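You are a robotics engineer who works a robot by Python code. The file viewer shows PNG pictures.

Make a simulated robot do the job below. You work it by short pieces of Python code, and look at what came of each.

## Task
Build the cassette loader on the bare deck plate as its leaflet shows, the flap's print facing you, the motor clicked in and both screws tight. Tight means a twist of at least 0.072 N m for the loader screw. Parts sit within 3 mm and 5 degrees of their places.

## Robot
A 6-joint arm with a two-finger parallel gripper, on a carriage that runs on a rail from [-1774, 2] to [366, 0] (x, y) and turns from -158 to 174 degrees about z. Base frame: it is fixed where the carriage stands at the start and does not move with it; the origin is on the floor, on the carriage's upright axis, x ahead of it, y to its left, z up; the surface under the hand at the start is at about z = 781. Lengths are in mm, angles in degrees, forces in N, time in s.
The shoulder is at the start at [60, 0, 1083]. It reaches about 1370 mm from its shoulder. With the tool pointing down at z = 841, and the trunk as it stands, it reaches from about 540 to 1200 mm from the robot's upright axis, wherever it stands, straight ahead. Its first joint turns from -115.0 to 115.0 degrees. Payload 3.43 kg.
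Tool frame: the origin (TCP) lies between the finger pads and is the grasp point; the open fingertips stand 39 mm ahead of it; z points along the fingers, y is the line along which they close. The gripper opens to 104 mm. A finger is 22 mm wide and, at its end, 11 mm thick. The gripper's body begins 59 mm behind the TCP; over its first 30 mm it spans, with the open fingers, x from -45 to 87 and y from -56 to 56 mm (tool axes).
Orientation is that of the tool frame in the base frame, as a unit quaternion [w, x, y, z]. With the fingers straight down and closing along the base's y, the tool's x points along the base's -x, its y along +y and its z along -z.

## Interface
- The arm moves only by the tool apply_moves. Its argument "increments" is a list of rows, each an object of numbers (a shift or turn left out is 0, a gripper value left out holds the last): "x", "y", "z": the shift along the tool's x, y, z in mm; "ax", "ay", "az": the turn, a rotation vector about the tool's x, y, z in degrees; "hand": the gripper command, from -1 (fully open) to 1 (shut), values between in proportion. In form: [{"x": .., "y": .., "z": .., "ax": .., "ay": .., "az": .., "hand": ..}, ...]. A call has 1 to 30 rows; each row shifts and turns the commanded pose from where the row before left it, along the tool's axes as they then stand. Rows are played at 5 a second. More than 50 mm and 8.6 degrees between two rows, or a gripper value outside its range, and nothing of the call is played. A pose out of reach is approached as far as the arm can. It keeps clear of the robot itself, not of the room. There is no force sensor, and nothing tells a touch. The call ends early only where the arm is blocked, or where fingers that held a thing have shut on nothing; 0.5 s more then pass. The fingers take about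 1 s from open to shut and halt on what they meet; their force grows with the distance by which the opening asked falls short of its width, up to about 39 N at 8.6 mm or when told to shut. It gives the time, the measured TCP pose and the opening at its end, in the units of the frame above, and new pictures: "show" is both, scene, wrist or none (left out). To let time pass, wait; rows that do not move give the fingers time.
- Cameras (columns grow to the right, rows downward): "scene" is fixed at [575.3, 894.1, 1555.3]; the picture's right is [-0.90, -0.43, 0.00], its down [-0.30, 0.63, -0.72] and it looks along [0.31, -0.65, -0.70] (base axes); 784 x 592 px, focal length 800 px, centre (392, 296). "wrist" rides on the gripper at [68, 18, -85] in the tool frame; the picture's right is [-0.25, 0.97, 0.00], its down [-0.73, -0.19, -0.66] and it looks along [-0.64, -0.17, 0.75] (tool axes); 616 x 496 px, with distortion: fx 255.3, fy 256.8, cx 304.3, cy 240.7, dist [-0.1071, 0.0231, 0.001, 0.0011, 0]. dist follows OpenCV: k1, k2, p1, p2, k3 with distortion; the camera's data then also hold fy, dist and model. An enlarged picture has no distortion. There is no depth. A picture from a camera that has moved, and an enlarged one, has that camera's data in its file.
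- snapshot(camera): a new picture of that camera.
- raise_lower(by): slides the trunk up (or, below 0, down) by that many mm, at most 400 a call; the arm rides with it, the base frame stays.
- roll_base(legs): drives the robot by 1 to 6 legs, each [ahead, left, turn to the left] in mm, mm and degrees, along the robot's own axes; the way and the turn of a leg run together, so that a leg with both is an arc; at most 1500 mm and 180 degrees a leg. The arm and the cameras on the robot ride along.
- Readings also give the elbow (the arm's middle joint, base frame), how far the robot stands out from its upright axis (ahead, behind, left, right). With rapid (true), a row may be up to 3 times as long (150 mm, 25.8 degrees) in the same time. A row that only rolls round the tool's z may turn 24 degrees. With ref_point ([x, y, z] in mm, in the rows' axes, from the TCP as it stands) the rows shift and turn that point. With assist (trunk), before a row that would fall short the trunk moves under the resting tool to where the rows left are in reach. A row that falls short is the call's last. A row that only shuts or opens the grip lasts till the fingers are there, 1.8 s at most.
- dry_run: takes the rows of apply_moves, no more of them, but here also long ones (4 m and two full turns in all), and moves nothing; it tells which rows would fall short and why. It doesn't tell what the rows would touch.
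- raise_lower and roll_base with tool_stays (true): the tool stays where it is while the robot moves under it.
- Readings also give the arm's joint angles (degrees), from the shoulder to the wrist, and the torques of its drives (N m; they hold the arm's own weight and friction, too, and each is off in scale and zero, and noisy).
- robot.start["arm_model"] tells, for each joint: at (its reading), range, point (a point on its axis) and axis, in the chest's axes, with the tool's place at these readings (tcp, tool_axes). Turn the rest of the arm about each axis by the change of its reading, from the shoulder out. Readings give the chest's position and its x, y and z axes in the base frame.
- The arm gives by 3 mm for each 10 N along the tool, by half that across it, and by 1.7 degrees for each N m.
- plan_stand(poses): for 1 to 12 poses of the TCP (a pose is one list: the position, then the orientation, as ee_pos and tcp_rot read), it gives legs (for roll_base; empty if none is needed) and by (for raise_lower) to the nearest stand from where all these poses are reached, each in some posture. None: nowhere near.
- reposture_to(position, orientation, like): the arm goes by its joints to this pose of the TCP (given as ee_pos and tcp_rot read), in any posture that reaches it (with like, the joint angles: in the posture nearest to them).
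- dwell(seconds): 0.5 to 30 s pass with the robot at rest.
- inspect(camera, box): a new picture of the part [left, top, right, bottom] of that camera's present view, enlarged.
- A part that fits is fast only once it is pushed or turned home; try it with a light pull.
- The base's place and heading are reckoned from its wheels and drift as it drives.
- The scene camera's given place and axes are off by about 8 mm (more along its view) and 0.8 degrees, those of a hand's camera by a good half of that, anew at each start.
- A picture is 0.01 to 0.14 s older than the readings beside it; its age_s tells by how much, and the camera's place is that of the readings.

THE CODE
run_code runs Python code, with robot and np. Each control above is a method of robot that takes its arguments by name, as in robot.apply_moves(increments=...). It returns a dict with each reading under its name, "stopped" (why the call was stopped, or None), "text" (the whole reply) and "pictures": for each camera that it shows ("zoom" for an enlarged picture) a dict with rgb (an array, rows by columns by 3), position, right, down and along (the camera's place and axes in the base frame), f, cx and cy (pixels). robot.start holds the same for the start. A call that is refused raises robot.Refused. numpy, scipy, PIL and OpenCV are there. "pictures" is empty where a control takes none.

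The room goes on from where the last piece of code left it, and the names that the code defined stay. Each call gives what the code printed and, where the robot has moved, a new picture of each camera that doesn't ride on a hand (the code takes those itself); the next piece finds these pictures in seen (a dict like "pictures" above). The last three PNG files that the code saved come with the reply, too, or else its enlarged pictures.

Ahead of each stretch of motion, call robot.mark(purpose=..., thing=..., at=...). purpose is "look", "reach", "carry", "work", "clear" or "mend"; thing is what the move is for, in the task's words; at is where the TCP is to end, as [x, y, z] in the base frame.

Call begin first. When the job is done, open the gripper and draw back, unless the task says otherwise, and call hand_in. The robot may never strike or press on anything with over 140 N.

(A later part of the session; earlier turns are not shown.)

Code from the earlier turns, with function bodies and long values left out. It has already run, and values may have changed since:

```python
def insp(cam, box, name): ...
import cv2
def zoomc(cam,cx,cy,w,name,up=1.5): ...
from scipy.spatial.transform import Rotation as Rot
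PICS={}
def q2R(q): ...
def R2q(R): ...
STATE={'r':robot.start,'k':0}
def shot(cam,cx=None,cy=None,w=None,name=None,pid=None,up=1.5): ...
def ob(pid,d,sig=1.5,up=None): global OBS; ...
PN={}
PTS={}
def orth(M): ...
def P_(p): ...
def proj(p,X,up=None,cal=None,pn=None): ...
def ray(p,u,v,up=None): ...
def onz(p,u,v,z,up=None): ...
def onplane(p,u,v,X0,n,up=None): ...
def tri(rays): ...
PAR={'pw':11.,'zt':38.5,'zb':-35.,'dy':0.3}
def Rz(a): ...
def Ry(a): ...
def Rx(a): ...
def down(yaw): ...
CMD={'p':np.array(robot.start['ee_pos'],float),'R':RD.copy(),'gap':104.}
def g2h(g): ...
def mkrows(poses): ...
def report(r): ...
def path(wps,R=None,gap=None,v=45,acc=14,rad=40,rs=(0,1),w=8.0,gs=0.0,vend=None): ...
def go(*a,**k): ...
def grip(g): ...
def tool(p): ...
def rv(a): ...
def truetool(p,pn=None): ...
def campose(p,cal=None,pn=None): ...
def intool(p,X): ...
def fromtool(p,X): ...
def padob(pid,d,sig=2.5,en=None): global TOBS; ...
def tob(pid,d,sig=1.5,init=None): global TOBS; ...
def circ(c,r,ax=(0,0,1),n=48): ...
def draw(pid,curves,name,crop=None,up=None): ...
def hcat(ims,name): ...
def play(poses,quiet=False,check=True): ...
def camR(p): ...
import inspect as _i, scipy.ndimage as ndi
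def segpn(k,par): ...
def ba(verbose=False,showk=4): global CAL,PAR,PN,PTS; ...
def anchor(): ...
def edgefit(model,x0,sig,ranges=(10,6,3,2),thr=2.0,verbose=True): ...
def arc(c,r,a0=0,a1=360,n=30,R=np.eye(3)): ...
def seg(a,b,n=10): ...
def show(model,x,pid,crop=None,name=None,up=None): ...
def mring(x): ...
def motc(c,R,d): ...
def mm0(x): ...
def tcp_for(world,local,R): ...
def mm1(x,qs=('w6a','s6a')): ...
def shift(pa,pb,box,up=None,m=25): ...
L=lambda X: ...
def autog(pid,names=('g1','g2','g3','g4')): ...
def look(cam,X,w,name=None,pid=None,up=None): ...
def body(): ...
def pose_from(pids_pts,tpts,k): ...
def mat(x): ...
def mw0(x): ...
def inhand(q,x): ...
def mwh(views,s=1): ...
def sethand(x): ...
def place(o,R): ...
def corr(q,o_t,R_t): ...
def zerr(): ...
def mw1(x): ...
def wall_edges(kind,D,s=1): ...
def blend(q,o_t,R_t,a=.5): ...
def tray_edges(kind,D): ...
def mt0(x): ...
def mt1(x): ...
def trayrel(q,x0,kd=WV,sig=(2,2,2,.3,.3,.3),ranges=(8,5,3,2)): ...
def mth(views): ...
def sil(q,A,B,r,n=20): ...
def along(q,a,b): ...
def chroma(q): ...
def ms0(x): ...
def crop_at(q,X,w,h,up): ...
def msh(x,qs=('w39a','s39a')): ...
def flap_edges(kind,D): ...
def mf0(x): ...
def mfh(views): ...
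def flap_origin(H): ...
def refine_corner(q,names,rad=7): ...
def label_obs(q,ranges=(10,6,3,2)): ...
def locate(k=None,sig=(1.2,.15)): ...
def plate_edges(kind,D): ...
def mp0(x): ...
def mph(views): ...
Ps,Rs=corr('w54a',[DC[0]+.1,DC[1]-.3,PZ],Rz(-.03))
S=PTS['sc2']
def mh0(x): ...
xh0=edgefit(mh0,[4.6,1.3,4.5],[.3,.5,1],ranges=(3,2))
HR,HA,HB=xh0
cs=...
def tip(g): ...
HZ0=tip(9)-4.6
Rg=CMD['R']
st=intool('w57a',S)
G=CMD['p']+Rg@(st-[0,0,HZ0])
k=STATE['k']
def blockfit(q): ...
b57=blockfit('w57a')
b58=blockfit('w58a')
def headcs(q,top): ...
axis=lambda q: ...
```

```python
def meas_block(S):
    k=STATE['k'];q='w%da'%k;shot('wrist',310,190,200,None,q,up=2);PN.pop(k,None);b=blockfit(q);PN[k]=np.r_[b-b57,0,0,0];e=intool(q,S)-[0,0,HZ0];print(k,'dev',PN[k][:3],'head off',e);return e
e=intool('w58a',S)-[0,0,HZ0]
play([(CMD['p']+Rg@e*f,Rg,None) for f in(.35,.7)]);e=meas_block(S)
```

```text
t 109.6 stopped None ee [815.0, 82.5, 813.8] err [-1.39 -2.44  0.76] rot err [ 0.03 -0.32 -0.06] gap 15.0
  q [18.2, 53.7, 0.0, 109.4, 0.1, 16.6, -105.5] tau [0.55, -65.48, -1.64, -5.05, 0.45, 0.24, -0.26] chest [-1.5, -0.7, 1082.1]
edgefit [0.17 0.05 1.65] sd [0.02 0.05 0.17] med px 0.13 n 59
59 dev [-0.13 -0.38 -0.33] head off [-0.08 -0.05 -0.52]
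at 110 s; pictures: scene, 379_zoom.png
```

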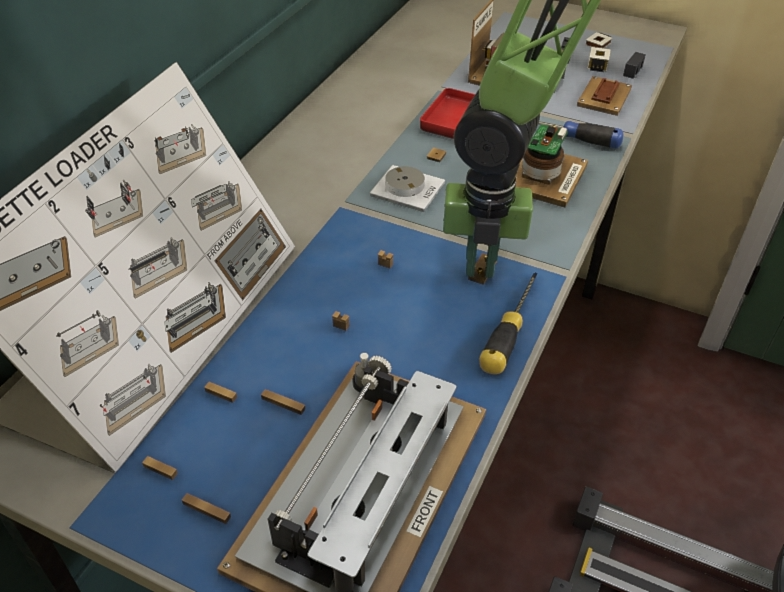

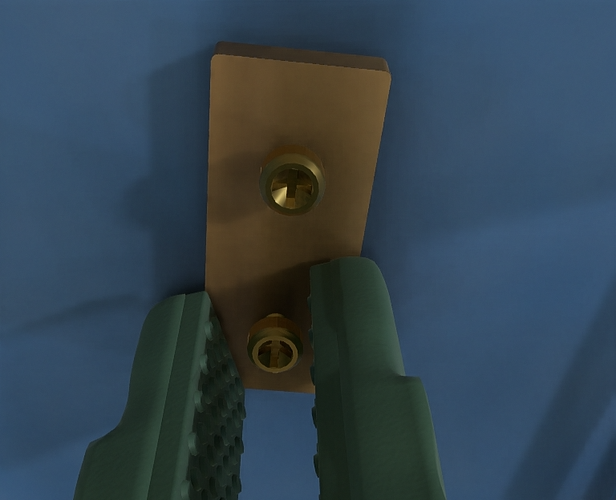

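```python
r=grip(4.5);assert 7<r['finger_gap']<10.5
G=CMD['p'].copy();H=PTS['postR'].copy()
robot.mark(purpose='carry',thing='loader screw',at=[float(H[0]),float(H[1]),883.])
first=[(G+[0,0,h],Rg,None) for h in(1.5,4.5,9)]
keep=dict(CMD);CMD['p']=first[-1][0];ps=path([[G[0],G[1],905],[H[0],H[1],912],[H[0],H[1],890]],rad=[55,16],v=40,acc=12,vend=7);CMD.update(keep)
play(first+ps)
k=STATE['k'];print(k)
shot('wrist',330,200,260,'a.png','w61a',up=2);look('scene',H+[8,5,8],70,'b.png','s61a',up=1.3);
```

```text
t 110.4 stopped None ee [814.9, 82.6, 813.9] err [-1.49 -2.34  0.86] rot err [ 0.03 -0.32 -0.06] gap 8.9
  q [18.2, 53.6, 0.0, 109.5, 0.0, 16.6, -105.5] tau [-0.81, -64.45, -0.22, -3.73, 0.17, 0.5, -0.27] chest [-1.5, -0.7, 1082.1]
t 114.0 stopped None ee [769.5, 350.4, 889.2] err [-1.   -1.21 -0.8 ] rot err [ 0.03 -0.32 -0.06] gap 8.9
  q [-2.0, 48.8, 0.0, 106.5, -0.3, 24.5, -85.1] tau [0.55, -64.47, -0.98, -5.77, 0.27, 0.23, -0.37] chest [-1.4, -0.7, 1082.1]
61
at 114 s; pictures: scene, a.png, b.png
```

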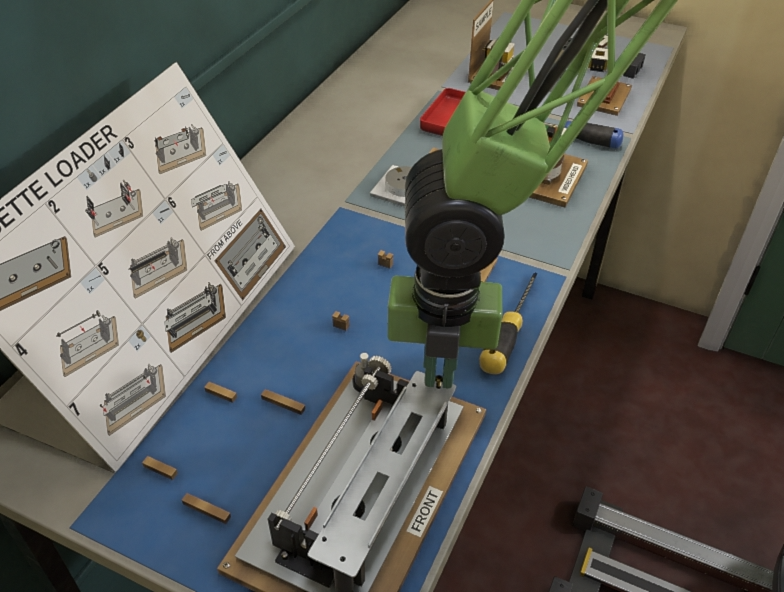

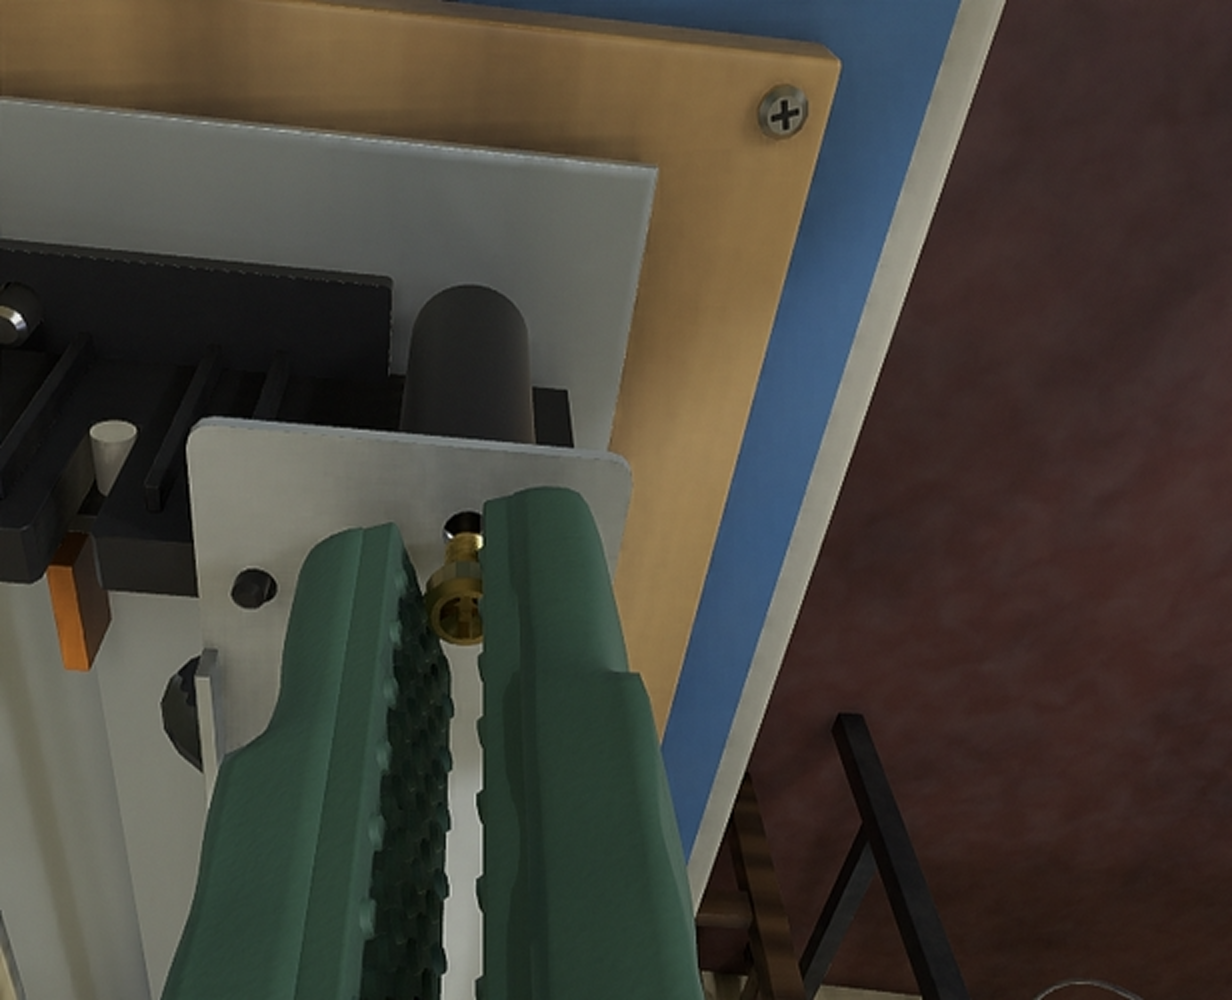

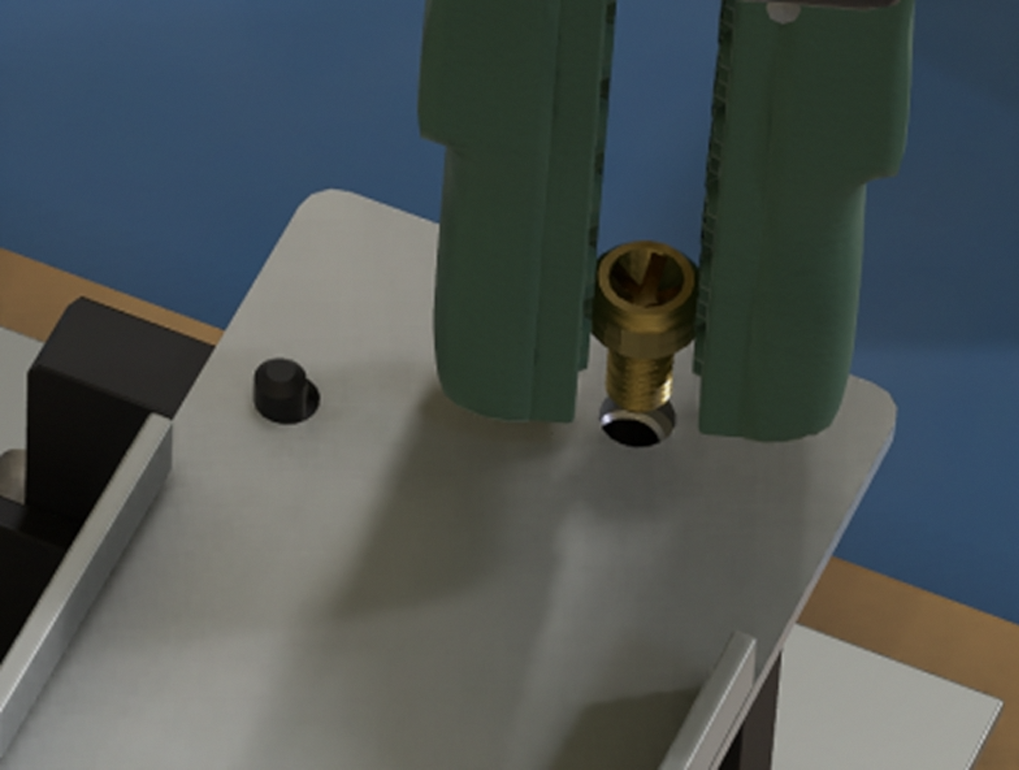

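```python
ob('w61a',dict(bsFR=(785,115),plFR=(657,167),pinR=(4,328),dO1=(64,669),dO2=(49,566),dR_pin=(246,594),hR=(466,531)),1.3)
ob('s61a',dict(plFR=(1003,703),dR_pin=(280,370),hR=(637,419)),1.5);ob('s57d',dict(hR=(486.5,272)),1)
padob('s61a',{(-1,-1,'zt'):(574,423),(-1,1,'zt'):(701,433)},2,'e9');padob('w61a',{(1,-1,'zt'):(397,522),(1,1,'zt'):(483,502)},2.5,'e9')
ba(['post','hR','dR','dL']);anchor()
shot('wrist',287,225,80,None,'w61b',up=1.2)
top,e=tri([ray('s61a',649,278),ray('w61a',464,619)]);print('head in tool',intool('w61a',top),e,'hole in tool',intool('w61a',PTS['hR']),'post',intool('w61a',PTS['postR']))
cs=headcs('',top)+[circ(top-[0,0,z],2.4) for z in(13.3,)]+[(circ(PTS['hR'],2.8),(0,255,0))]
hcat([draw('w61b',cs,None,(170,50,570,550)),draw('s61a',cs,None,crop_at('s61a',top-[0,0,9],400,500,2.4),2.4)],'a.png')
```

```text
cost 191.3 dof 616
scene [-0.42 -4.54  7.43 -0.3   0.44 -0.21] [1.32 0.96 1.15 0.05 0.07 0.07]
wrist [ 2.28 -3.87  5.69  0.51  0.24  0.09] [0.13 0.26 0.3  0.06 0.06 0.04]
{'pw': 10.71, 'zt': 38.67, 'zb': -30.54, 'dy': 0.68, 'e50': -9.67, 'e38': -11.94, 'Sx': -0.08, 'Sy': -0.26, 'Sz': 0.02, 'Sa': 0.02, 'Sb': -0.02, 'Sc': 0.01, 'e24': -14.51, 'e63': -7.76, 'e18': -15.53, 'e9': -17.22}
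 pn 51 [ 0.02 -0.47  0.77  0.06  0.   -0.05]
 pn 54 [ 1.03 -0.55  0.48  0.24 -0.03  0.  ]
 pn 57 [-0.34 -1.07 -0.56 -0.04 -0.    0.01]
 pn 61 [-0.64 -0.2  -0.51  0.02 -0.23  0.08]
  outlier w1 (1, 1, 'zb') [[-1.15  3.32]]
  outlier w4a (1, 1, 'zt') [[ 2.65 -2.01]]
postR [770.54 351.44 853.25] [0.52 0.5  0.59]
postL [770.38 579.08 853.26] [0.78 0.6  0.59]
dR_pin [795.62 360.64 858.43] [0.53 0.49 0.57]
dL_pin [795.78 568.46 858.58] [0.78 0.61 0.65]
dL_tfi [754.87 564.91 854.02] [0.77 0.61 0.64]
hR [769.98 350.99 855.74] [0.52 0.49 0.57]
head in tool [ 0.02 -0.07 16.73] [0.1471939422339101, 0.14719394223384075] hole in tool [ 0.2   0.02 33.74] post [-0.03 -0.65 36.23]
at 114 s; pictures: a.png
```

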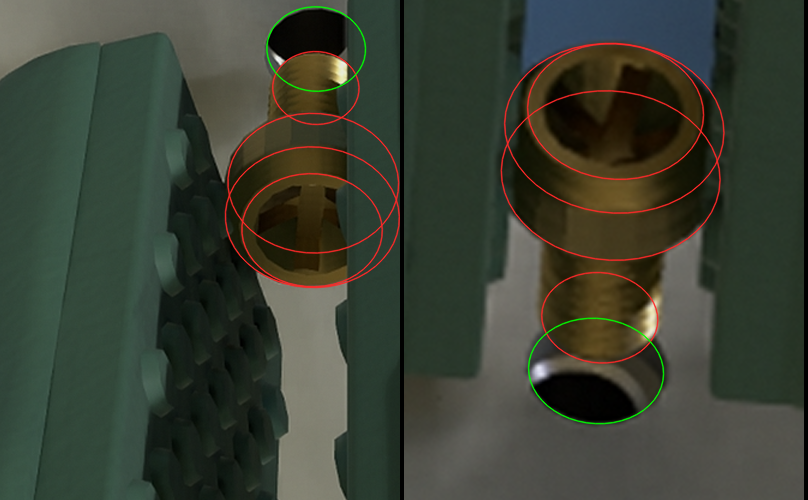

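```python
H=PTS['postR'].copy();P0=CMD['p'].copy();XY=np.array([H[0]+.3,H[1]+.1])
play([(np.r_[P0[:2]+f*(XY-P0[:2]),z],Rg,None) for f,z in((0,888.8),(0,887.6),(.3,886.5),(.8,885.4),(1,884.3),(1,883.2),(1,882.2))])
def headz(H,z0,name=None):
    q='s%dh'%STATE['k'];look('scene',[H[0],H[1],864],60,None,q,up=1.5)
    # match the brass head's outline along the post's axis
    f=PICS[q]['rgb'].astype(float)+6;m=((f[...,0]-f[...,2])/(f[...,0]+f[...,2])>.16)&(f[...,0]>f[...,1]*.97)
    m=ndi.binary_fill_holes(ndi.binary_closing(m,iterations=2));lab,n=ndi.label(m);u,v=proj(q,[H[0],H[1],z0-2]);best=None
    yy,xx=np.mgrid[:m.shape[0],:m.shape[1]];near=(np.hypot(xx-u,yy-v)<60);j=np.argmax(np.bincount(lab[near])[1:])+1;m=lab==j
    ys,xs=np.nonzero(m);vt=ys.min();zz=np.linspace(z0-8,z0+8,321)
    tops=[min(proj(q,circ([H[0],H[1],z],3.6))[:,1].min(),proj(q,circ([H[0],H[1],z-HA],HR))[:,1].min()) for z in zz]
    z=zz[np.argmin(np.abs(np.array(tops)-vt))];print('head top z',round(z,2))
    return z,draw(q,headcs(q,np.array([H[0],H[1],z])),None,crop_at(q,[H[0],H[1],z-5],400,400,2),2)
z1,im=headz(H,866);shot('wrist',287,225,80,None,'w62b',up=1.2)
hcat([im,draw('w62b',[],None,(170,20,570,420))],'a.png')
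```

```text
t 115.6 stopped None ee [770.0, 349.0, 882.6] err [-0.84 -2.54  0.4 ] rot err [ 0.03 -0.32 -0.06] gap 8.9
  q [-1.9, 49.3, 0.0, 106.5, -0.3, 23.8, -85.1] tau [1.08, -63.63, -1.91, -5.92, 0.27, 0.18, -0.28] chest [-1.5, -0.8, 1082.1]
head top z 865.8
at 116 s; pictures: scene, a.png
```

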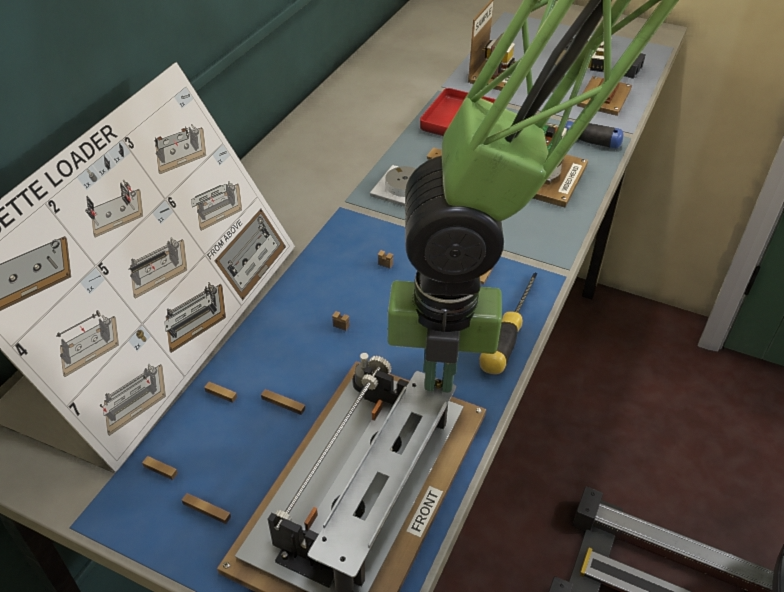

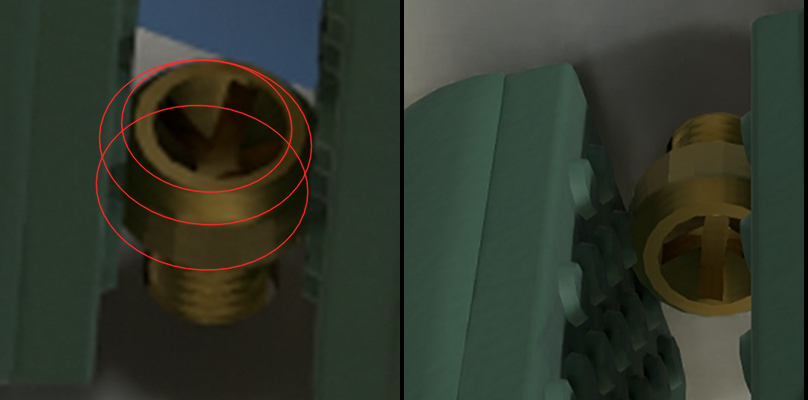

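```python
XY=XY+[.25,.1]
play([(np.r_[XY,z],Rg,None) for z in(881.2,880.2)])
z1,im=headz(H,865);shot('wrist',287,225,80,None,'w63b',up=1.2)
hcat([im,draw('w63b',[],None,(170,20,570,420))],'a.png')
```

```text
t 116.3 stopped None ee [769.8, 349.4, 879.7] err [-1.29 -2.24 -0.5 ] rot err [ 0.03 -0.32 -0.06] gap 8.9
  q [-1.9, 49.5, 0.0, 106.4, -0.2, 23.8, -85.1] tau [0.48, -65.4, -0.5, -7.36, 0.15, 0.23, -0.31] chest [-1.5, -0.7, 1082.1]
head top z 863.3
at 116 s; pictures: scene, a.png
```

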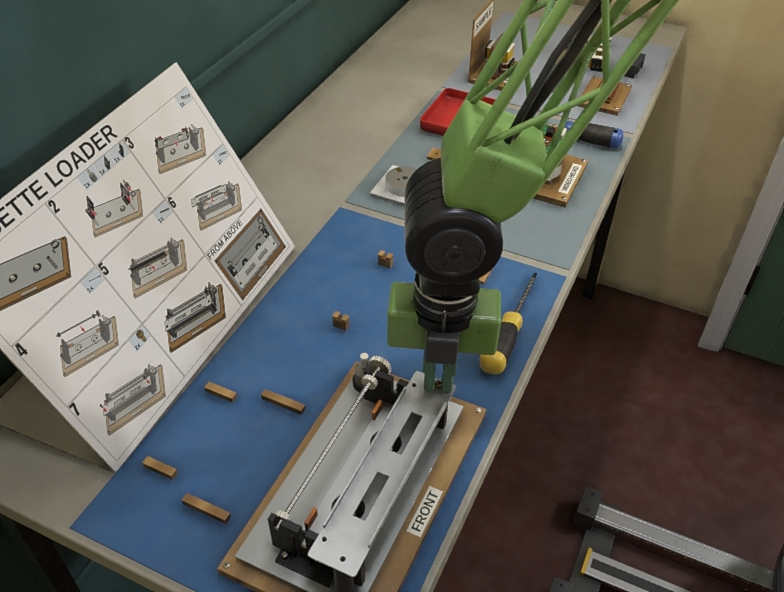

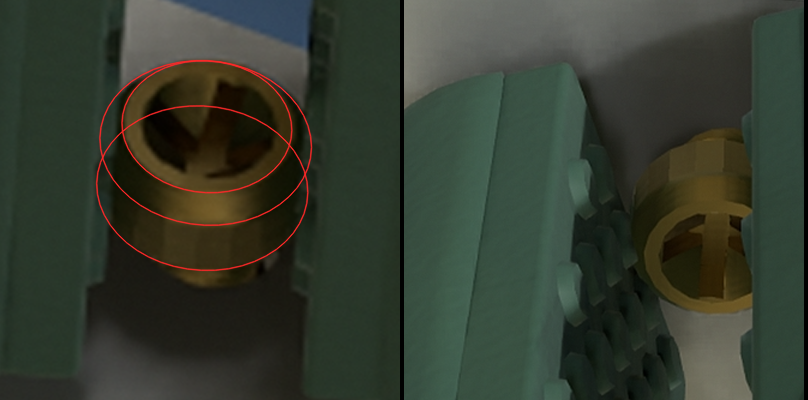

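```python
play([(np.r_[XY,z],Rg,None) for z in(879.4,878.7)])
z1,im=headz(H,863);shot('wrist',287,225,80,None,'w64b',up=1.2)
hcat([im,draw('w64b',[],None,(170,20,570,420))],'a.png')
```

```text
t 116.7 stopped None ee [769.8, 349.4, 879.7] err [-1.29 -2.24  1.  ] rot err [ 0.28 -0.36 -0.06] gap 8.9
  q [-1.9, 49.5, 0.0, 106.5, -0.2, 23.7, -85.2] tau [1.41, -62.57, -0.99, -5.88, 0.15, 0.18, -0.25] chest [-1.6, -0.8, 1082.2]
head top z 863.3
at 117 s; pictures: scene, a.png
```

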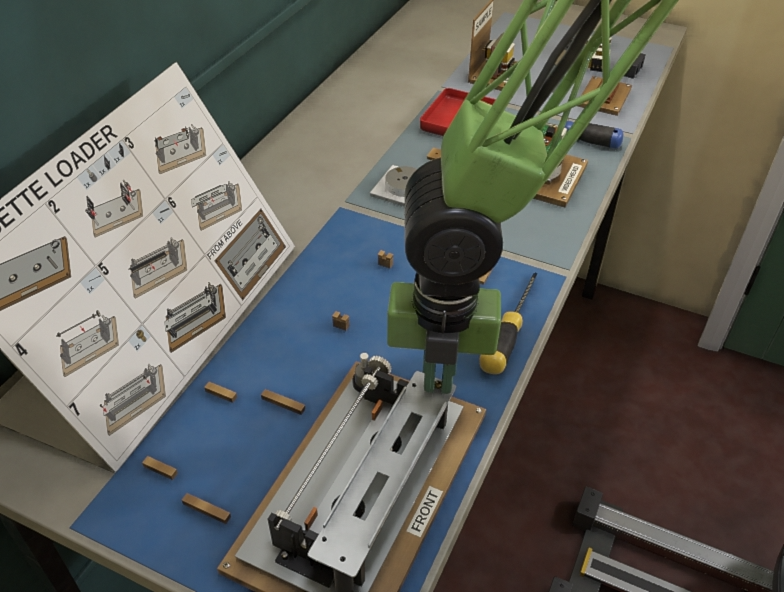

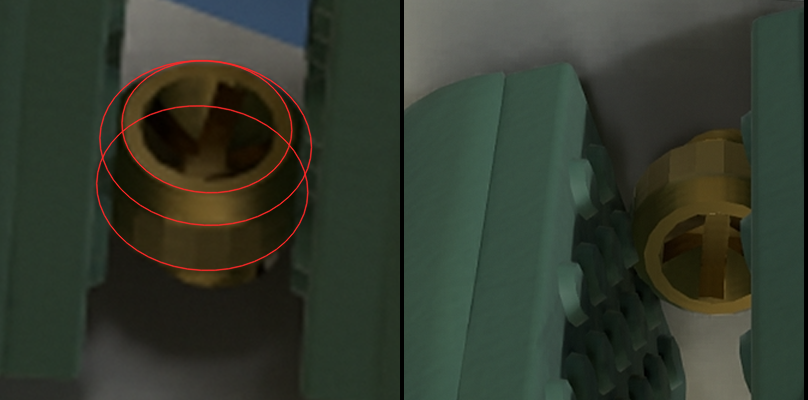

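```python
_mk=mkrows
def mkrows(poses): return [{k:(round(v,6) if k!='hand' else v) for k,v in row.items() if k=='hand' or abs(v)>1e-6} or {'z':0.0} for row in _mk(poses)]
def rollposes(a,step=22,p=None,R=None):
    p=CMD['p'] if p is None else p;R=CMD['R'] if R is None else R
    n=int(np.ceil(abs(a)/step+.8));w=np.ones(n);w[[0,-1]]=.6 if n>2 else 1;u=np.cumsum(w)/w.sum()
    return [(p.copy(),R@Rz(a*f),None) for f in u]
robot.mark(purpose='work',thing='loader screw',at=[float(XY[0]),float(XY[1]),878.5])
play(rollposes(180,18))
z2,im=headz(H,863);shot('wrist',287,225,80,None,'w65b',up=1.2)
hcat([im,draw('w65b',[],None,(170,20,570,420))],'a.png')
```

```text
t 119.3 stopped None ee [769.9, 349.4, 879.2] err [-1.19 -2.24  0.5 ] rot err [-0.21  0.13 -0.38] gap 8.9
  q [-1.9, 49.6, 0.0, 106.2, -0.3, 24.4, 95.2] tau [-0.8, -62.06, -0.23, -8.07, 0.34, -0.52, -0.53] chest [-1.8, -0.9, 1082.1]
head top z 862.9
at 119 s; pictures: scene, a.png
```

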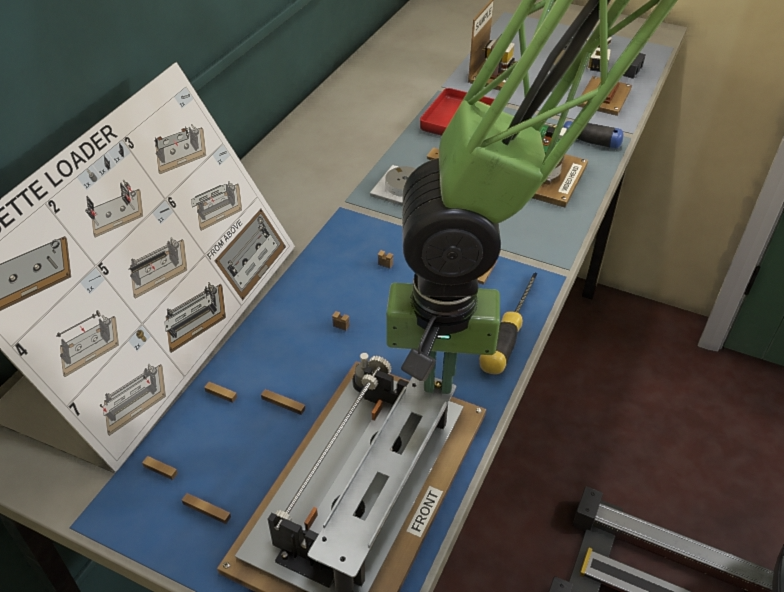

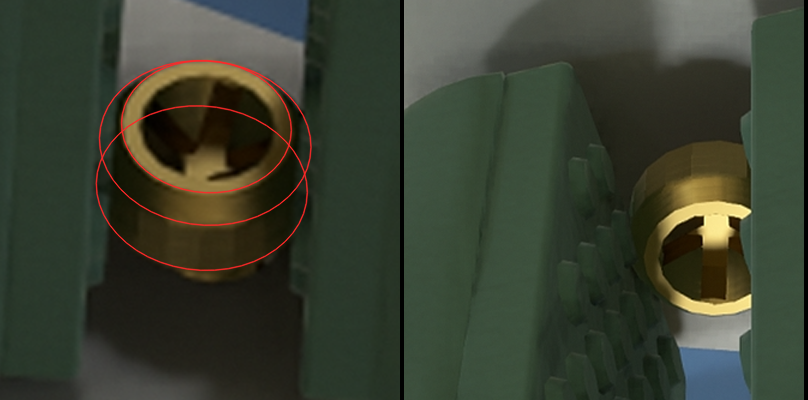

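```python
play(rollposes(72))
XY=np.array([H[0]+.2,H[1]+.05])
def windback(z,a=334):
    P=np.r_[XY,z];R=CMD['R'];play([(P,R,None),(P,R,14)]+rollposes(-a,23,P,R))
def wv():
    q='w%db'%STATE['k'];shot('wrist',287,225,80,None,q,up=1.2);return draw(q,[(fromtool(q,[0,0,CMD['p'][2]-ZH]),(0,255,0))],None,(220,20,620,420))
ZH=862.74
windback(879.8);ims=[wv()]
hcat(ims,'a.png')
```

```text
t 120.6 stopped None ee [770.4, 350.4, 879.3] err [-0.69 -1.24  0.6 ] rot err [-0.03 -0.   -0.34] gap 8.9
  q [-1.9, 49.6, 0.0, 106.2, -0.3, 24.3, 167.3] tau [0.02, -64.12, 0.0, -10.94, 0.04, -0.49, -0.4] chest [-1.6, -0.8, 1082.1]
t 125.7 stopped None ee [770.8, 350.0, 878.7] err [ 0.06 -1.49 -1.1 ] rot err [0.09 0.01 0.05] gap 13.8
  q [-1.9, 49.6, 0.0, 106.2, 0.1, 24.1, -167.5] tau [1.13, -63.14, -0.38, -7.2, 0.36, 0.18, -0.36] chest [-1.5, -0.8, 1082.1]
at 126 s; pictures: scene, a.png
```

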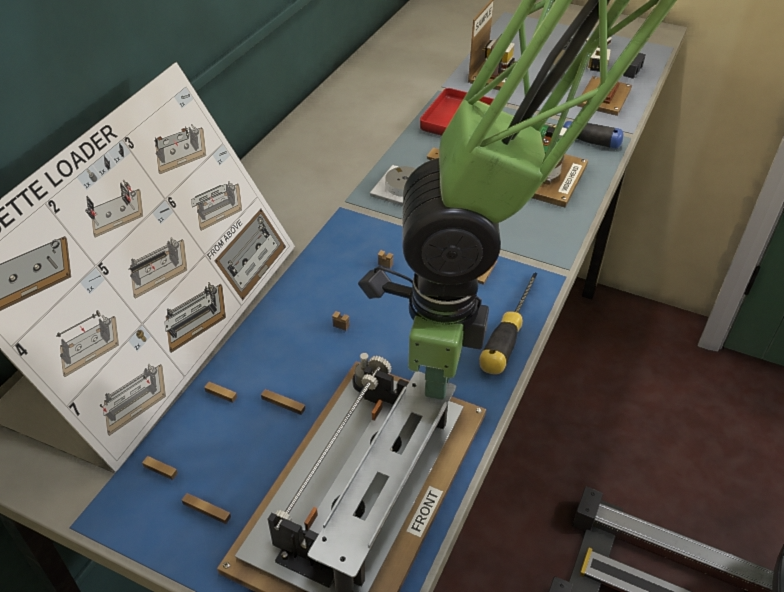

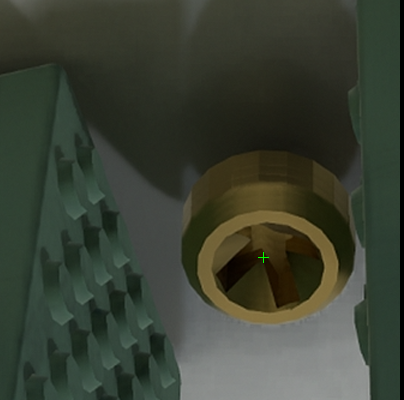

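```python
def wv(): 
    q='w%db'%STATE['k'];shot('wrist',287,225,80,None,q,up=1.2);return draw(q,[],None,(350,120,600,390))
ims=[]
for i in range(2):
    r=grip(4.5);assert 8<r['finger_gap']<10;ims.append(wv())
    r=play(rollposes(334));ims.append(wv());assert 8<r['finger_gap']<10
    ZH-=.742
    if i==0: windback(879.8);ims.append(wv())
hcat(ims,'a.png');look('scene',[H[0],H[1],860],50,'b.png',up=.8);
```

```text
t 126.2 stopped None ee [770.9, 349.9, 878.5] err [ 0.16 -1.59 -1.3 ] rot err [0.08 0.12 0.05] gap 8.6
  q [-1.9, 49.6, 0.0, 106.2, 0.1, 24.2, -167.6] tau [-0.51, -64.21, -1.05, -7.83, -0.11, 0.23, -0.15] chest [-1.5, -0.7, 1082.1]
t 130.5 stopped None ee [769.7, 350.6, 879.6] err [-1.04 -0.89 -0.2 ] rot err [ 0.01 -0.11 -0.45] gap 8.6
  q [-1.9, 49.6, 0.0, 106.4, -0.1, 23.8, 167.1] tau [-0.48, -64.81, -1.72, -5.08, 0.02, 0.89, -0.4] chest [-1.3, -0.6, 1082.1]
t 135.6 stopped None ee [769.8, 350.3, 880.3] err [-0.94 -1.19  0.5 ] rot err [ 0.1  -0.1  -0.07] gap 14.1
  q [-1.9, 49.5, 0.0, 106.4, 0.0, 23.9, -167.4] tau [-0.45, -64.19, -1.25, -6.36, 0.23, 0.31, -0.24] chest [-1.5, -0.8, 1082.1]
t 136.1 stopped None ee [769.8, 349.9, 880.1] err [-0.94 -1.59  0.3 ] rot err [-0.01 -0.12 -0.07] gap 8.6
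  q [-1.9, 49.5, 0.0, 106.4, 0.0, 23.9, -167.4] tau [-1.18, -65.74, -2.14, -6.13, 0.11, 0.21, -0.3] chest [-1.5, -0.7, 1082.1]
t 140.5 stopped None ee [771.1, 350.0, 879.1] err [ 0.36 -1.49 -0.7 ] rot err [-0.06 -0.26 -0.56] gap 8.6
  q [-1.9, 49.5, 0.0, 106.4, -0.1, 23.9, 167.1] tau [-1.05, -65.54, -1.18, -9.61, -0.15, -0.44, -0.47] chest [-1.6, -0.8, 1082.1]
at 140 s; pictures: scene, a.png, b.png
```

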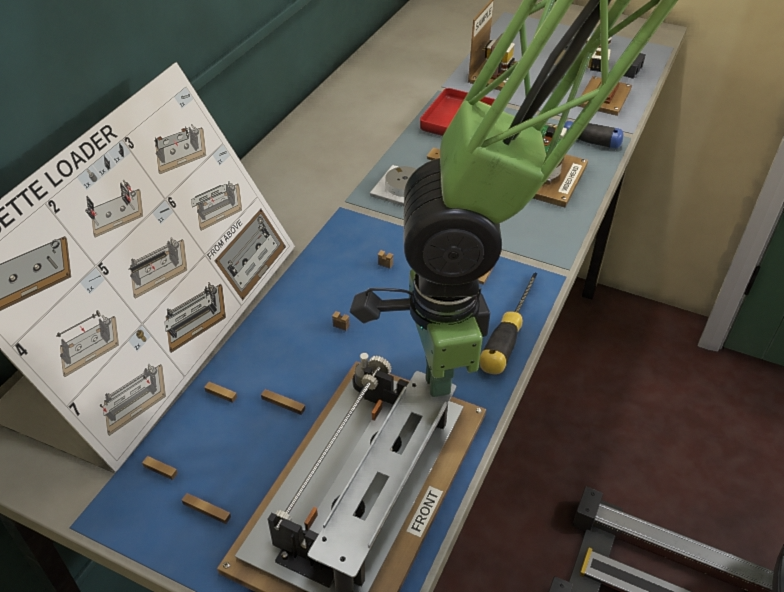

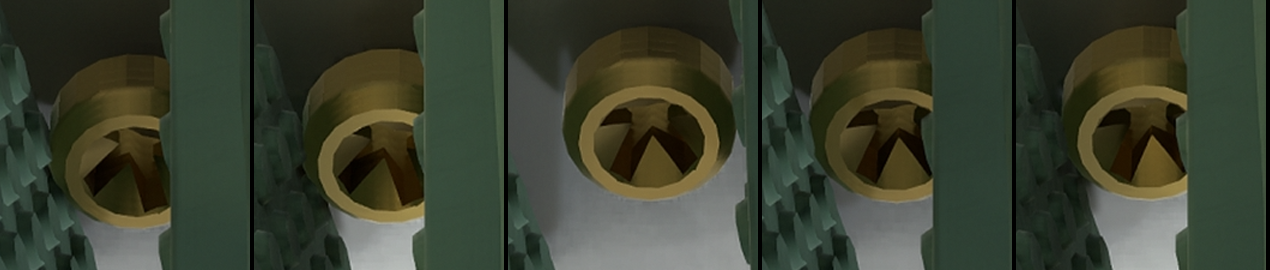

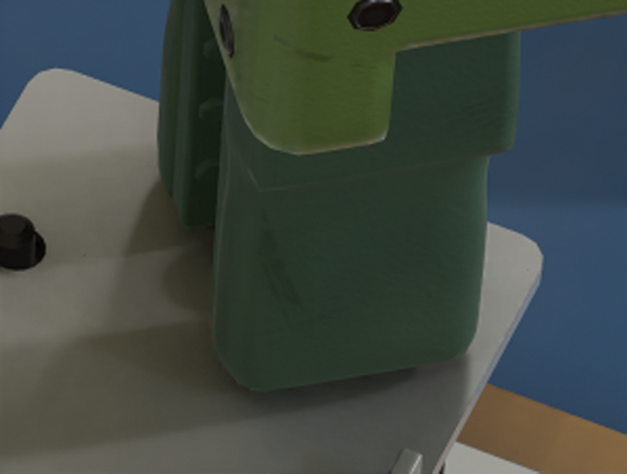

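```python
windback(879.5);ims=[wv()]
r=grip(4.5);assert 8<r['finger_gap']<10;ims.append(wv())
play(rollposes(262));ims.append(wv());z,im=headz(H,861)
play(rollposes(72));ims.append(wv())
hcat(ims+[im[40:330,60:340]],'a.png')
```

```text
t 145.5 stopped None ee [771.1, 350.2, 879.4] err [ 0.36 -1.29 -0.1 ] rot err [-0.12 -0.24  0.04] gap 13.9
  q [-2.0, 49.5, 0.0, 106.3, -0.4, 24.0, -167.0] tau [-0.02, -63.97, -0.95, -7.48, 0.27, 0.2, -0.23] chest [-1.5, -0.7, 1082.1]
t 146.0 stopped None ee [771.3, 350.1, 879.4] err [ 0.56 -1.39 -0.1 ] rot err [-0.12 -0.24  0.04] gap 8.7
  q [-1.9, 49.5, 0.0, 106.3, -0.3, 24.0, -167.1] tau [0.94, -64.13, -1.77, -6.18, 0.07, 0.18, -0.21] chest [-1.5, -0.7, 1082.1]
t 150.1 stopped None ee [771.2, 350.1, 878.9] err [ 0.46 -1.39 -0.6 ] rot err [-0.06  0.16  0.1 ] gap 8.7
  q [-1.9, 49.6, 0.0, 106.3, -0.1, 24.2, 94.7] tau [0.16, -66.96, 0.41, -8.01, 0.27, -0.14, -0.31] chest [-1.3, -0.6, 1082.1]
head top z 860.75
t 151.4 stopped None ee [771.2, 350.1, 878.9] err [ 0.46 -1.39 -0.6 ] rot err [-0.1  -0.15 -0.3 ] gap 8.7
  q [-2.0, 49.5, 0.0, 106.3, -0.3, 24.0, 167.4] tau [0.63, -68.06, -0.09, -8.68, 0.0, 0.18, -0.59] chest [-1.3, -0.7, 1082.1]
at 151 s; pictures: scene, a.png
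```

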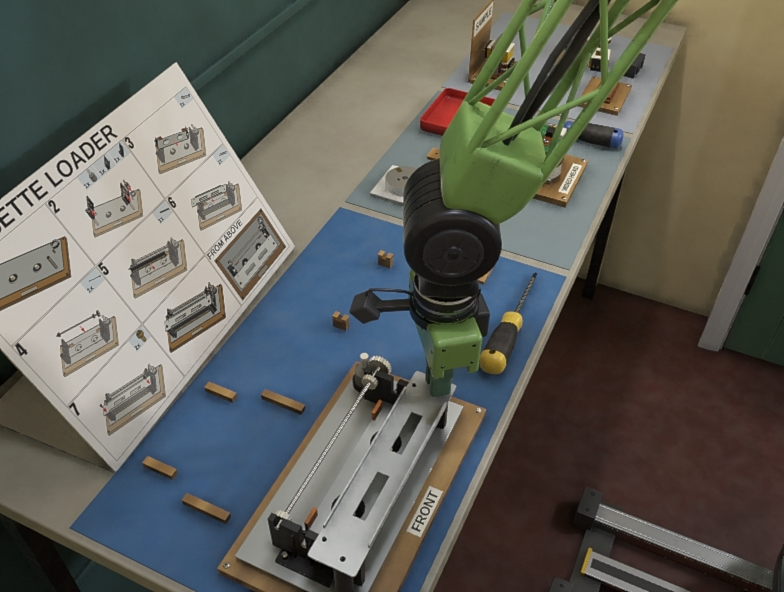

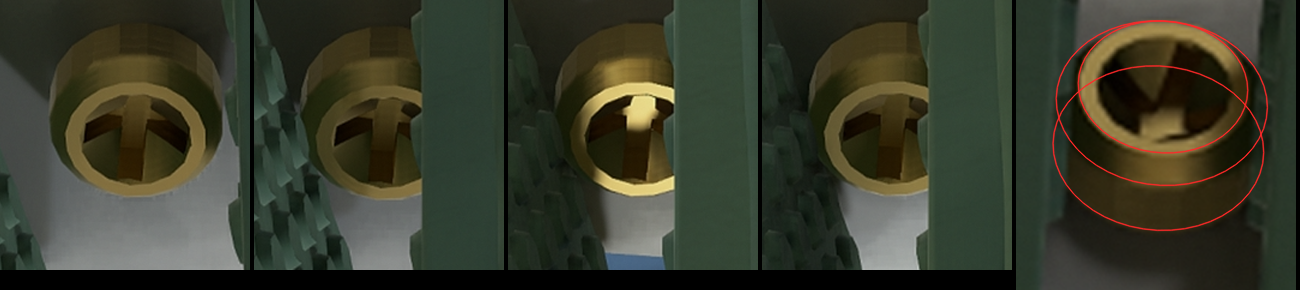

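```python
windback(879.3)
P=np.r_[XY,878.6];r=play([(P,CMD['R'],None),(P,CMD['R'],4.5)]);assert 8<r['finger_gap']<10;ims=[wv()]
def tq(n=8):
    T=[robot.dwell(seconds=.5) for i in range(n)];t=[x['joint torques'][6] for x in T];print('   tau6 mean',round(np.mean(t),3),'sd',round(np.std(t),3))
for a in (160,25,25):
    r=play(rollposes(a,20));ims.append(wv())
hcat(ims,'a.png')
```

```text
t 156.4 stopped None ee [771.0, 350.8, 880.3] err [ 0.26 -0.69  1.  ] rot err [-0.01 -0.12 -0.19] gap 13.5
  q [-2.0, 49.5, 0.0, 106.3, -0.4, 24.1, -166.6] tau [0.56, -65.35, -1.44, -6.95, 0.52, 0.01, -0.3] chest [-1.4, -0.7, 1082.1]
t 157.6 stopped None ee [770.9, 350.3, 880.4] err [ 0.16 -1.19  1.8 ] rot err [-0.   -0.23 -0.3 ] gap 8.7
  q [-2.0, 49.5, 0.0, 106.3, -0.5, 24.0, -166.5] tau [1.26, -60.3, -0.63, -6.12, 0.28, 0.46, -0.38] chest [-1.6, -0.8, 1082.2]
t 159.9 stopped None ee [769.7, 349.0, 880.5] err [-1.04 -2.49  1.9 ] rot err [-0.28  0.05 -0.32] gap 8.7
  q [-2.0, 49.6, 0.0, 106.2, -0.6, 24.3, -6.5] tau [-0.04, -61.41, -1.67, -9.68, 0.1, -0.52, -0.53] chest [-1.7, -0.8, 1082.1]
t 161.0 stopped None ee [769.7, 349.1, 880.4] err [-1.04 -2.39  1.8 ] rot err [-0.13 -0.24 -0.47] gap 8.7
  q [-2.0, 49.5, 0.0, 106.4, -0.5, 23.9, 18.5] tau [0.6, -61.59, 0.21, -7.82, 0.04, -0.06, -0.4] chest [-1.8, -0.8, 1082.2]
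t 161.9 stopped None ee [769.9, 349.1, 879.3] err [-0.84 -2.39  0.7 ] rot err [-0.27 -0.08 -0.54] gap 8.7
  q [-2.0, 49.6, 0.0, 106.1, -0.7, 24.4, 43.8] tau [-1.38, -62.79, -1.55, -9.54, 0.27, -0.36, -0.33] chest [-1.7, -0.9, 1082.1]
at 162 s; pictures: scene, a.png
```

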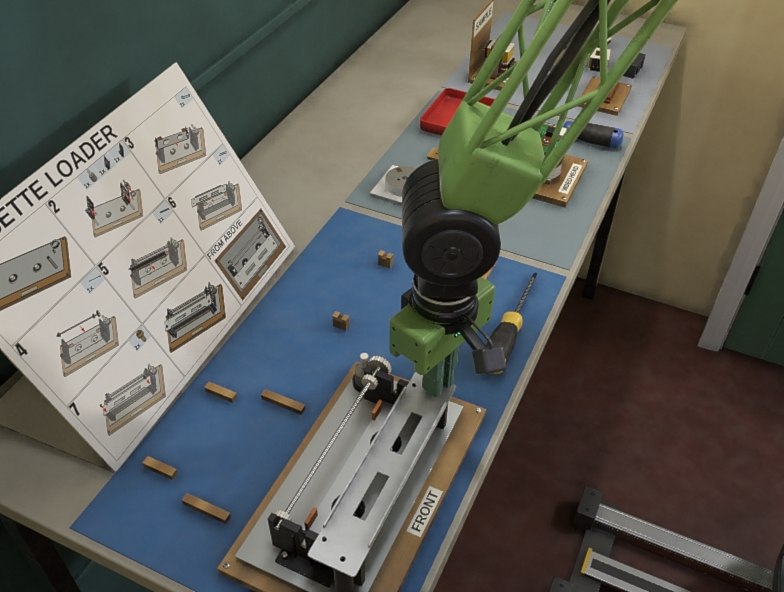

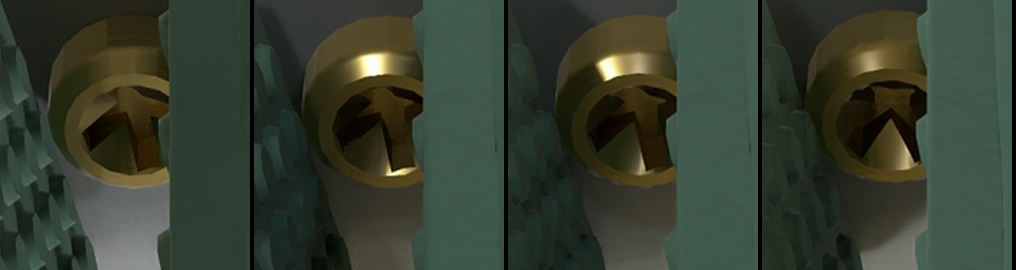

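```python
def yawerr():
    p=shot('wrist');a=np.degrees(Rot.from_matrix(camR(p)@CMD['R'].T).as_rotvec())[2];b=np.degrees(Rot.from_matrix(q2R(STATE['r']['tcp_rot'])@CMD['R'].T).as_rotvec())[2];return a,b
def creep(n,steps=(1.2,1.2,.8,.4,.2)):
    out=[]
    for i in range(n):
        r=play([(CMD['p'].copy(),CMD['R']@Rz(a),None) for a in np.cumsum(steps)],quiet=True);out.append([*yawerr(),r['joint torques'][6],r['finger_gap']])
    out=np.array(out);print(out.T);print('mean',out.mean(0));return out
ims=[wv()];c1=creep(4);ims.append(wv());tq(6)
hcat(ims,'a.png')
```

```text
[[ 0.   -0.03  0.03  0.07]
 [ 0.12  0.05 -0.04  0.06]
 [-0.28 -0.5  -0.35 -0.31]
 [ 8.7   8.7   8.7   8.7 ]]
mean [ 0.02  0.05 -0.36  8.7 ]
   tau6 mean -0.245 sd 0.117
at 169 s; pictures: scene, a.png
```

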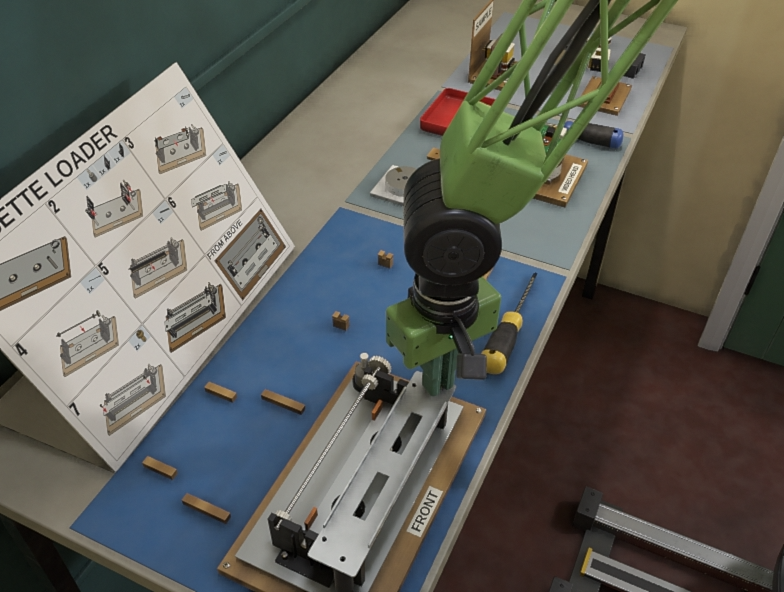

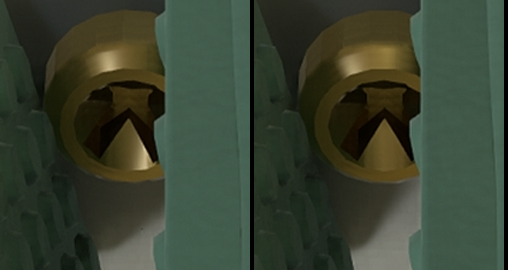

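```python
def rect(q,zt=19.4,n=240,half=4.6):
    def m(x): return [(q,fromtool(q,arc([x[0],x[1],zt],r,a,b,24))) for r,a,b in((3.6,150,380),(2.85,150,380))]
    x=edgefit(m,[0,0],[1,1],ranges=(8,4,2),verbose=False)
    g=np.linspace(-half,half,n);Y,X=np.meshgrid(g,-g);uv=proj(q,fromtool(q,np.c_[X.ravel()+x[0],Y.ravel()+x[1],np.full(n*n,zt)]))-.5
    im=cv2.remap(PICS[q]['rgb'],uv[:,0].reshape(n,n).astype(np.float32),uv[:,1].reshape(n,n).astype(np.float32),cv2.INTER_CUBIC)
    im=(255*np.clip(im/190,0,1)**.6).astype(np.uint8)
    for a in range(0,360,15):
        c,s=np.cos(np.radians(a)),np.sin(np.radians(a));r0,r1=3.0*n/2/half,(3.5 if a%45==0 else 3.2)*n/2/half
        cv2.line(im,(int(n/2+r0*c),int(n/2+r0*s)),(int(n/2+r1*c),int(n/2+r1*s)),(255,0,0),1)
    cv2.putText(im,q,(2,14),0,.5,(255,255,255));return im
qs=[q for q in PICS if q[0]=='w' and q.endswith('b') and q[1:-1].isdigit() and int(q[1:-1])>=78];print(qs)
hcat([rect(q) for q in qs],'a.png')
```

```text
['w78b', 'w79b', 'w80b', 'w81b', 'w85b']
at 169 s; pictures: a.png
```

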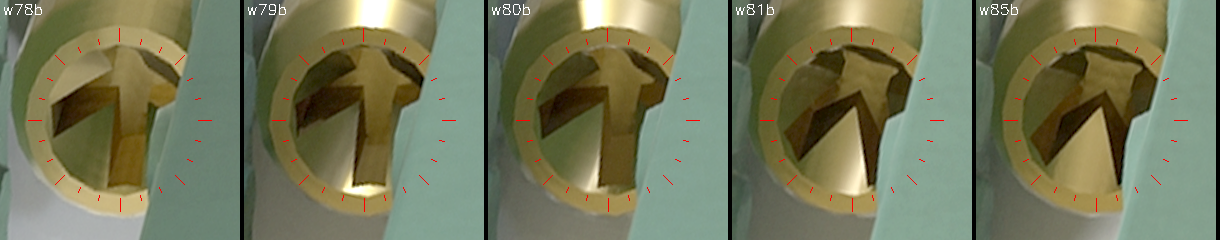

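```python
P=np.r_[XY,878.6];play([(P,CMD['R'],13),(P,CMD['R'],13)]);r=grip(0);assert 7.5<r['finger_gap']<10
wv();qs=['w%db'%STATE['k']];out=[]
for i in range(4):
    r=play([(CMD['p'].copy(),CMD['R']@Rz(a),None) for a in np.cumsum((2,2.5,2,1.3,.6,.4,.2))],quiet=True);out.append([*yawerr(),r['joint torques'][6],r['finger_gap']]);wv();qs.append('w%db'%STATE['k'])
print(np.array(out).T,r['joint angles']);z,im=headz(H,860)
hcat([rect(q,18.7) for q in qs]+[im[70:310,80:320]],'a.png')
```

```text
t 169.8 stopped None ee [769.8, 348.8, 879.3] err [-0.94 -2.69  0.7 ] rot err [-0.09 -0.22 -0.05] gap 12.7
  q [-1.9, 49.6, 0.0, 106.3, -0.4, 23.9, 58.3] tau [-0.39, -62.65, -1.45, -5.41, 0.14, 0.32, -0.41] chest [-1.5, -0.7, 1082.1]
t 170.6 stopped None ee [769.8, 348.8, 879.1] err [-0.94 -2.69  0.5 ] rot err [-0.09 -0.22 -0.05] gap 8.9
  q [-1.9, 49.6, 0.0, 106.3, -0.4, 23.9, 58.3] tau [-0.58, -62.72, -0.7, -7.36, 0.25, 0.14, -0.28] chest [-1.5, -0.7, 1082.1]
[[-0.27 -0.23 -0.11 -0.21]
 [-0.26 -0.35 -0.06 -0.03]
 [-0.16  0.12 -0.4  -0.26]
 [ 8.9   8.9   8.9   8.9 ]] [-1.9, 49.6, 0.0, 106.4, -0.2, 23.9, 94.1]
head top z 860.1
at 177 s; pictures: scene, a.png
```

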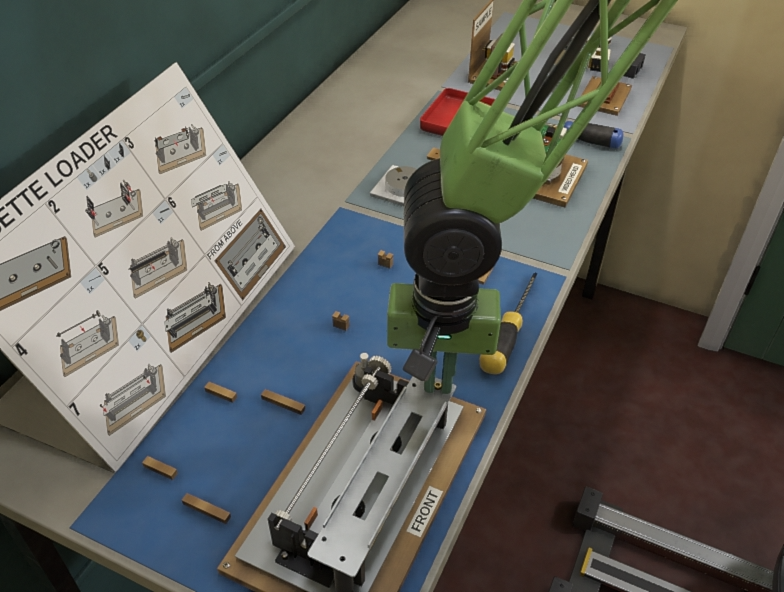

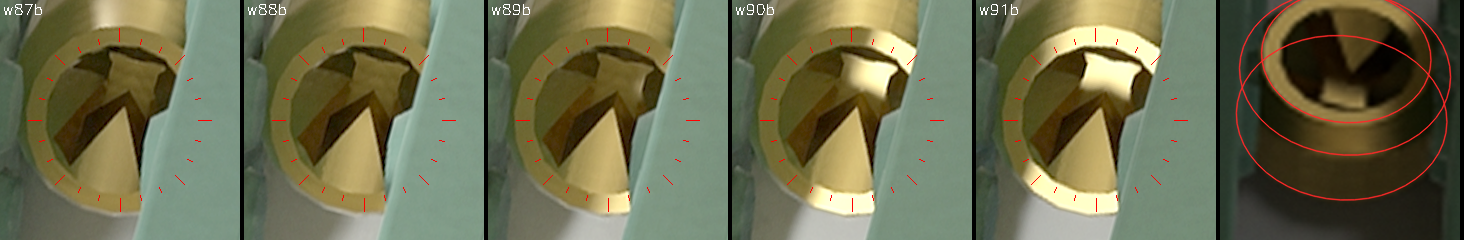

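```python
def tighten(n,steps=(2.5,3.5,2.7,1.7,.9,.5,.2),zt=18.7):
    qs=[];out=[]
    for i in range(n):
        r=play([(CMD['p'].copy(),CMD['R']@Rz(a),None) for a in np.cumsum(steps)],quiet=True);out.append([*yawerr(),r['joint torques'][6],r['finger_gap']]);wv();qs.append('w%db'%STATE['k'])
        if (out[-1][0]+out[-1][1])/2>.35: break
    print(np.array(out).T,r['joint angles']);return [rect(q,zt) for q in qs]
hcat(tighten(4),'a.png')
```

```text
[[ 0.08 -0.17  0.05  0.04]
 [ 0.28 -0.13  0.08  0.12]
 [-0.26 -0.5  -0.38 -0.3 ]
 [ 8.9   8.9   8.9   8.9 ]] [-1.9, 49.6, 0.0, 106.3, -0.2, 23.9, 142.0]
at 183 s; pictures: scene, a.png
```

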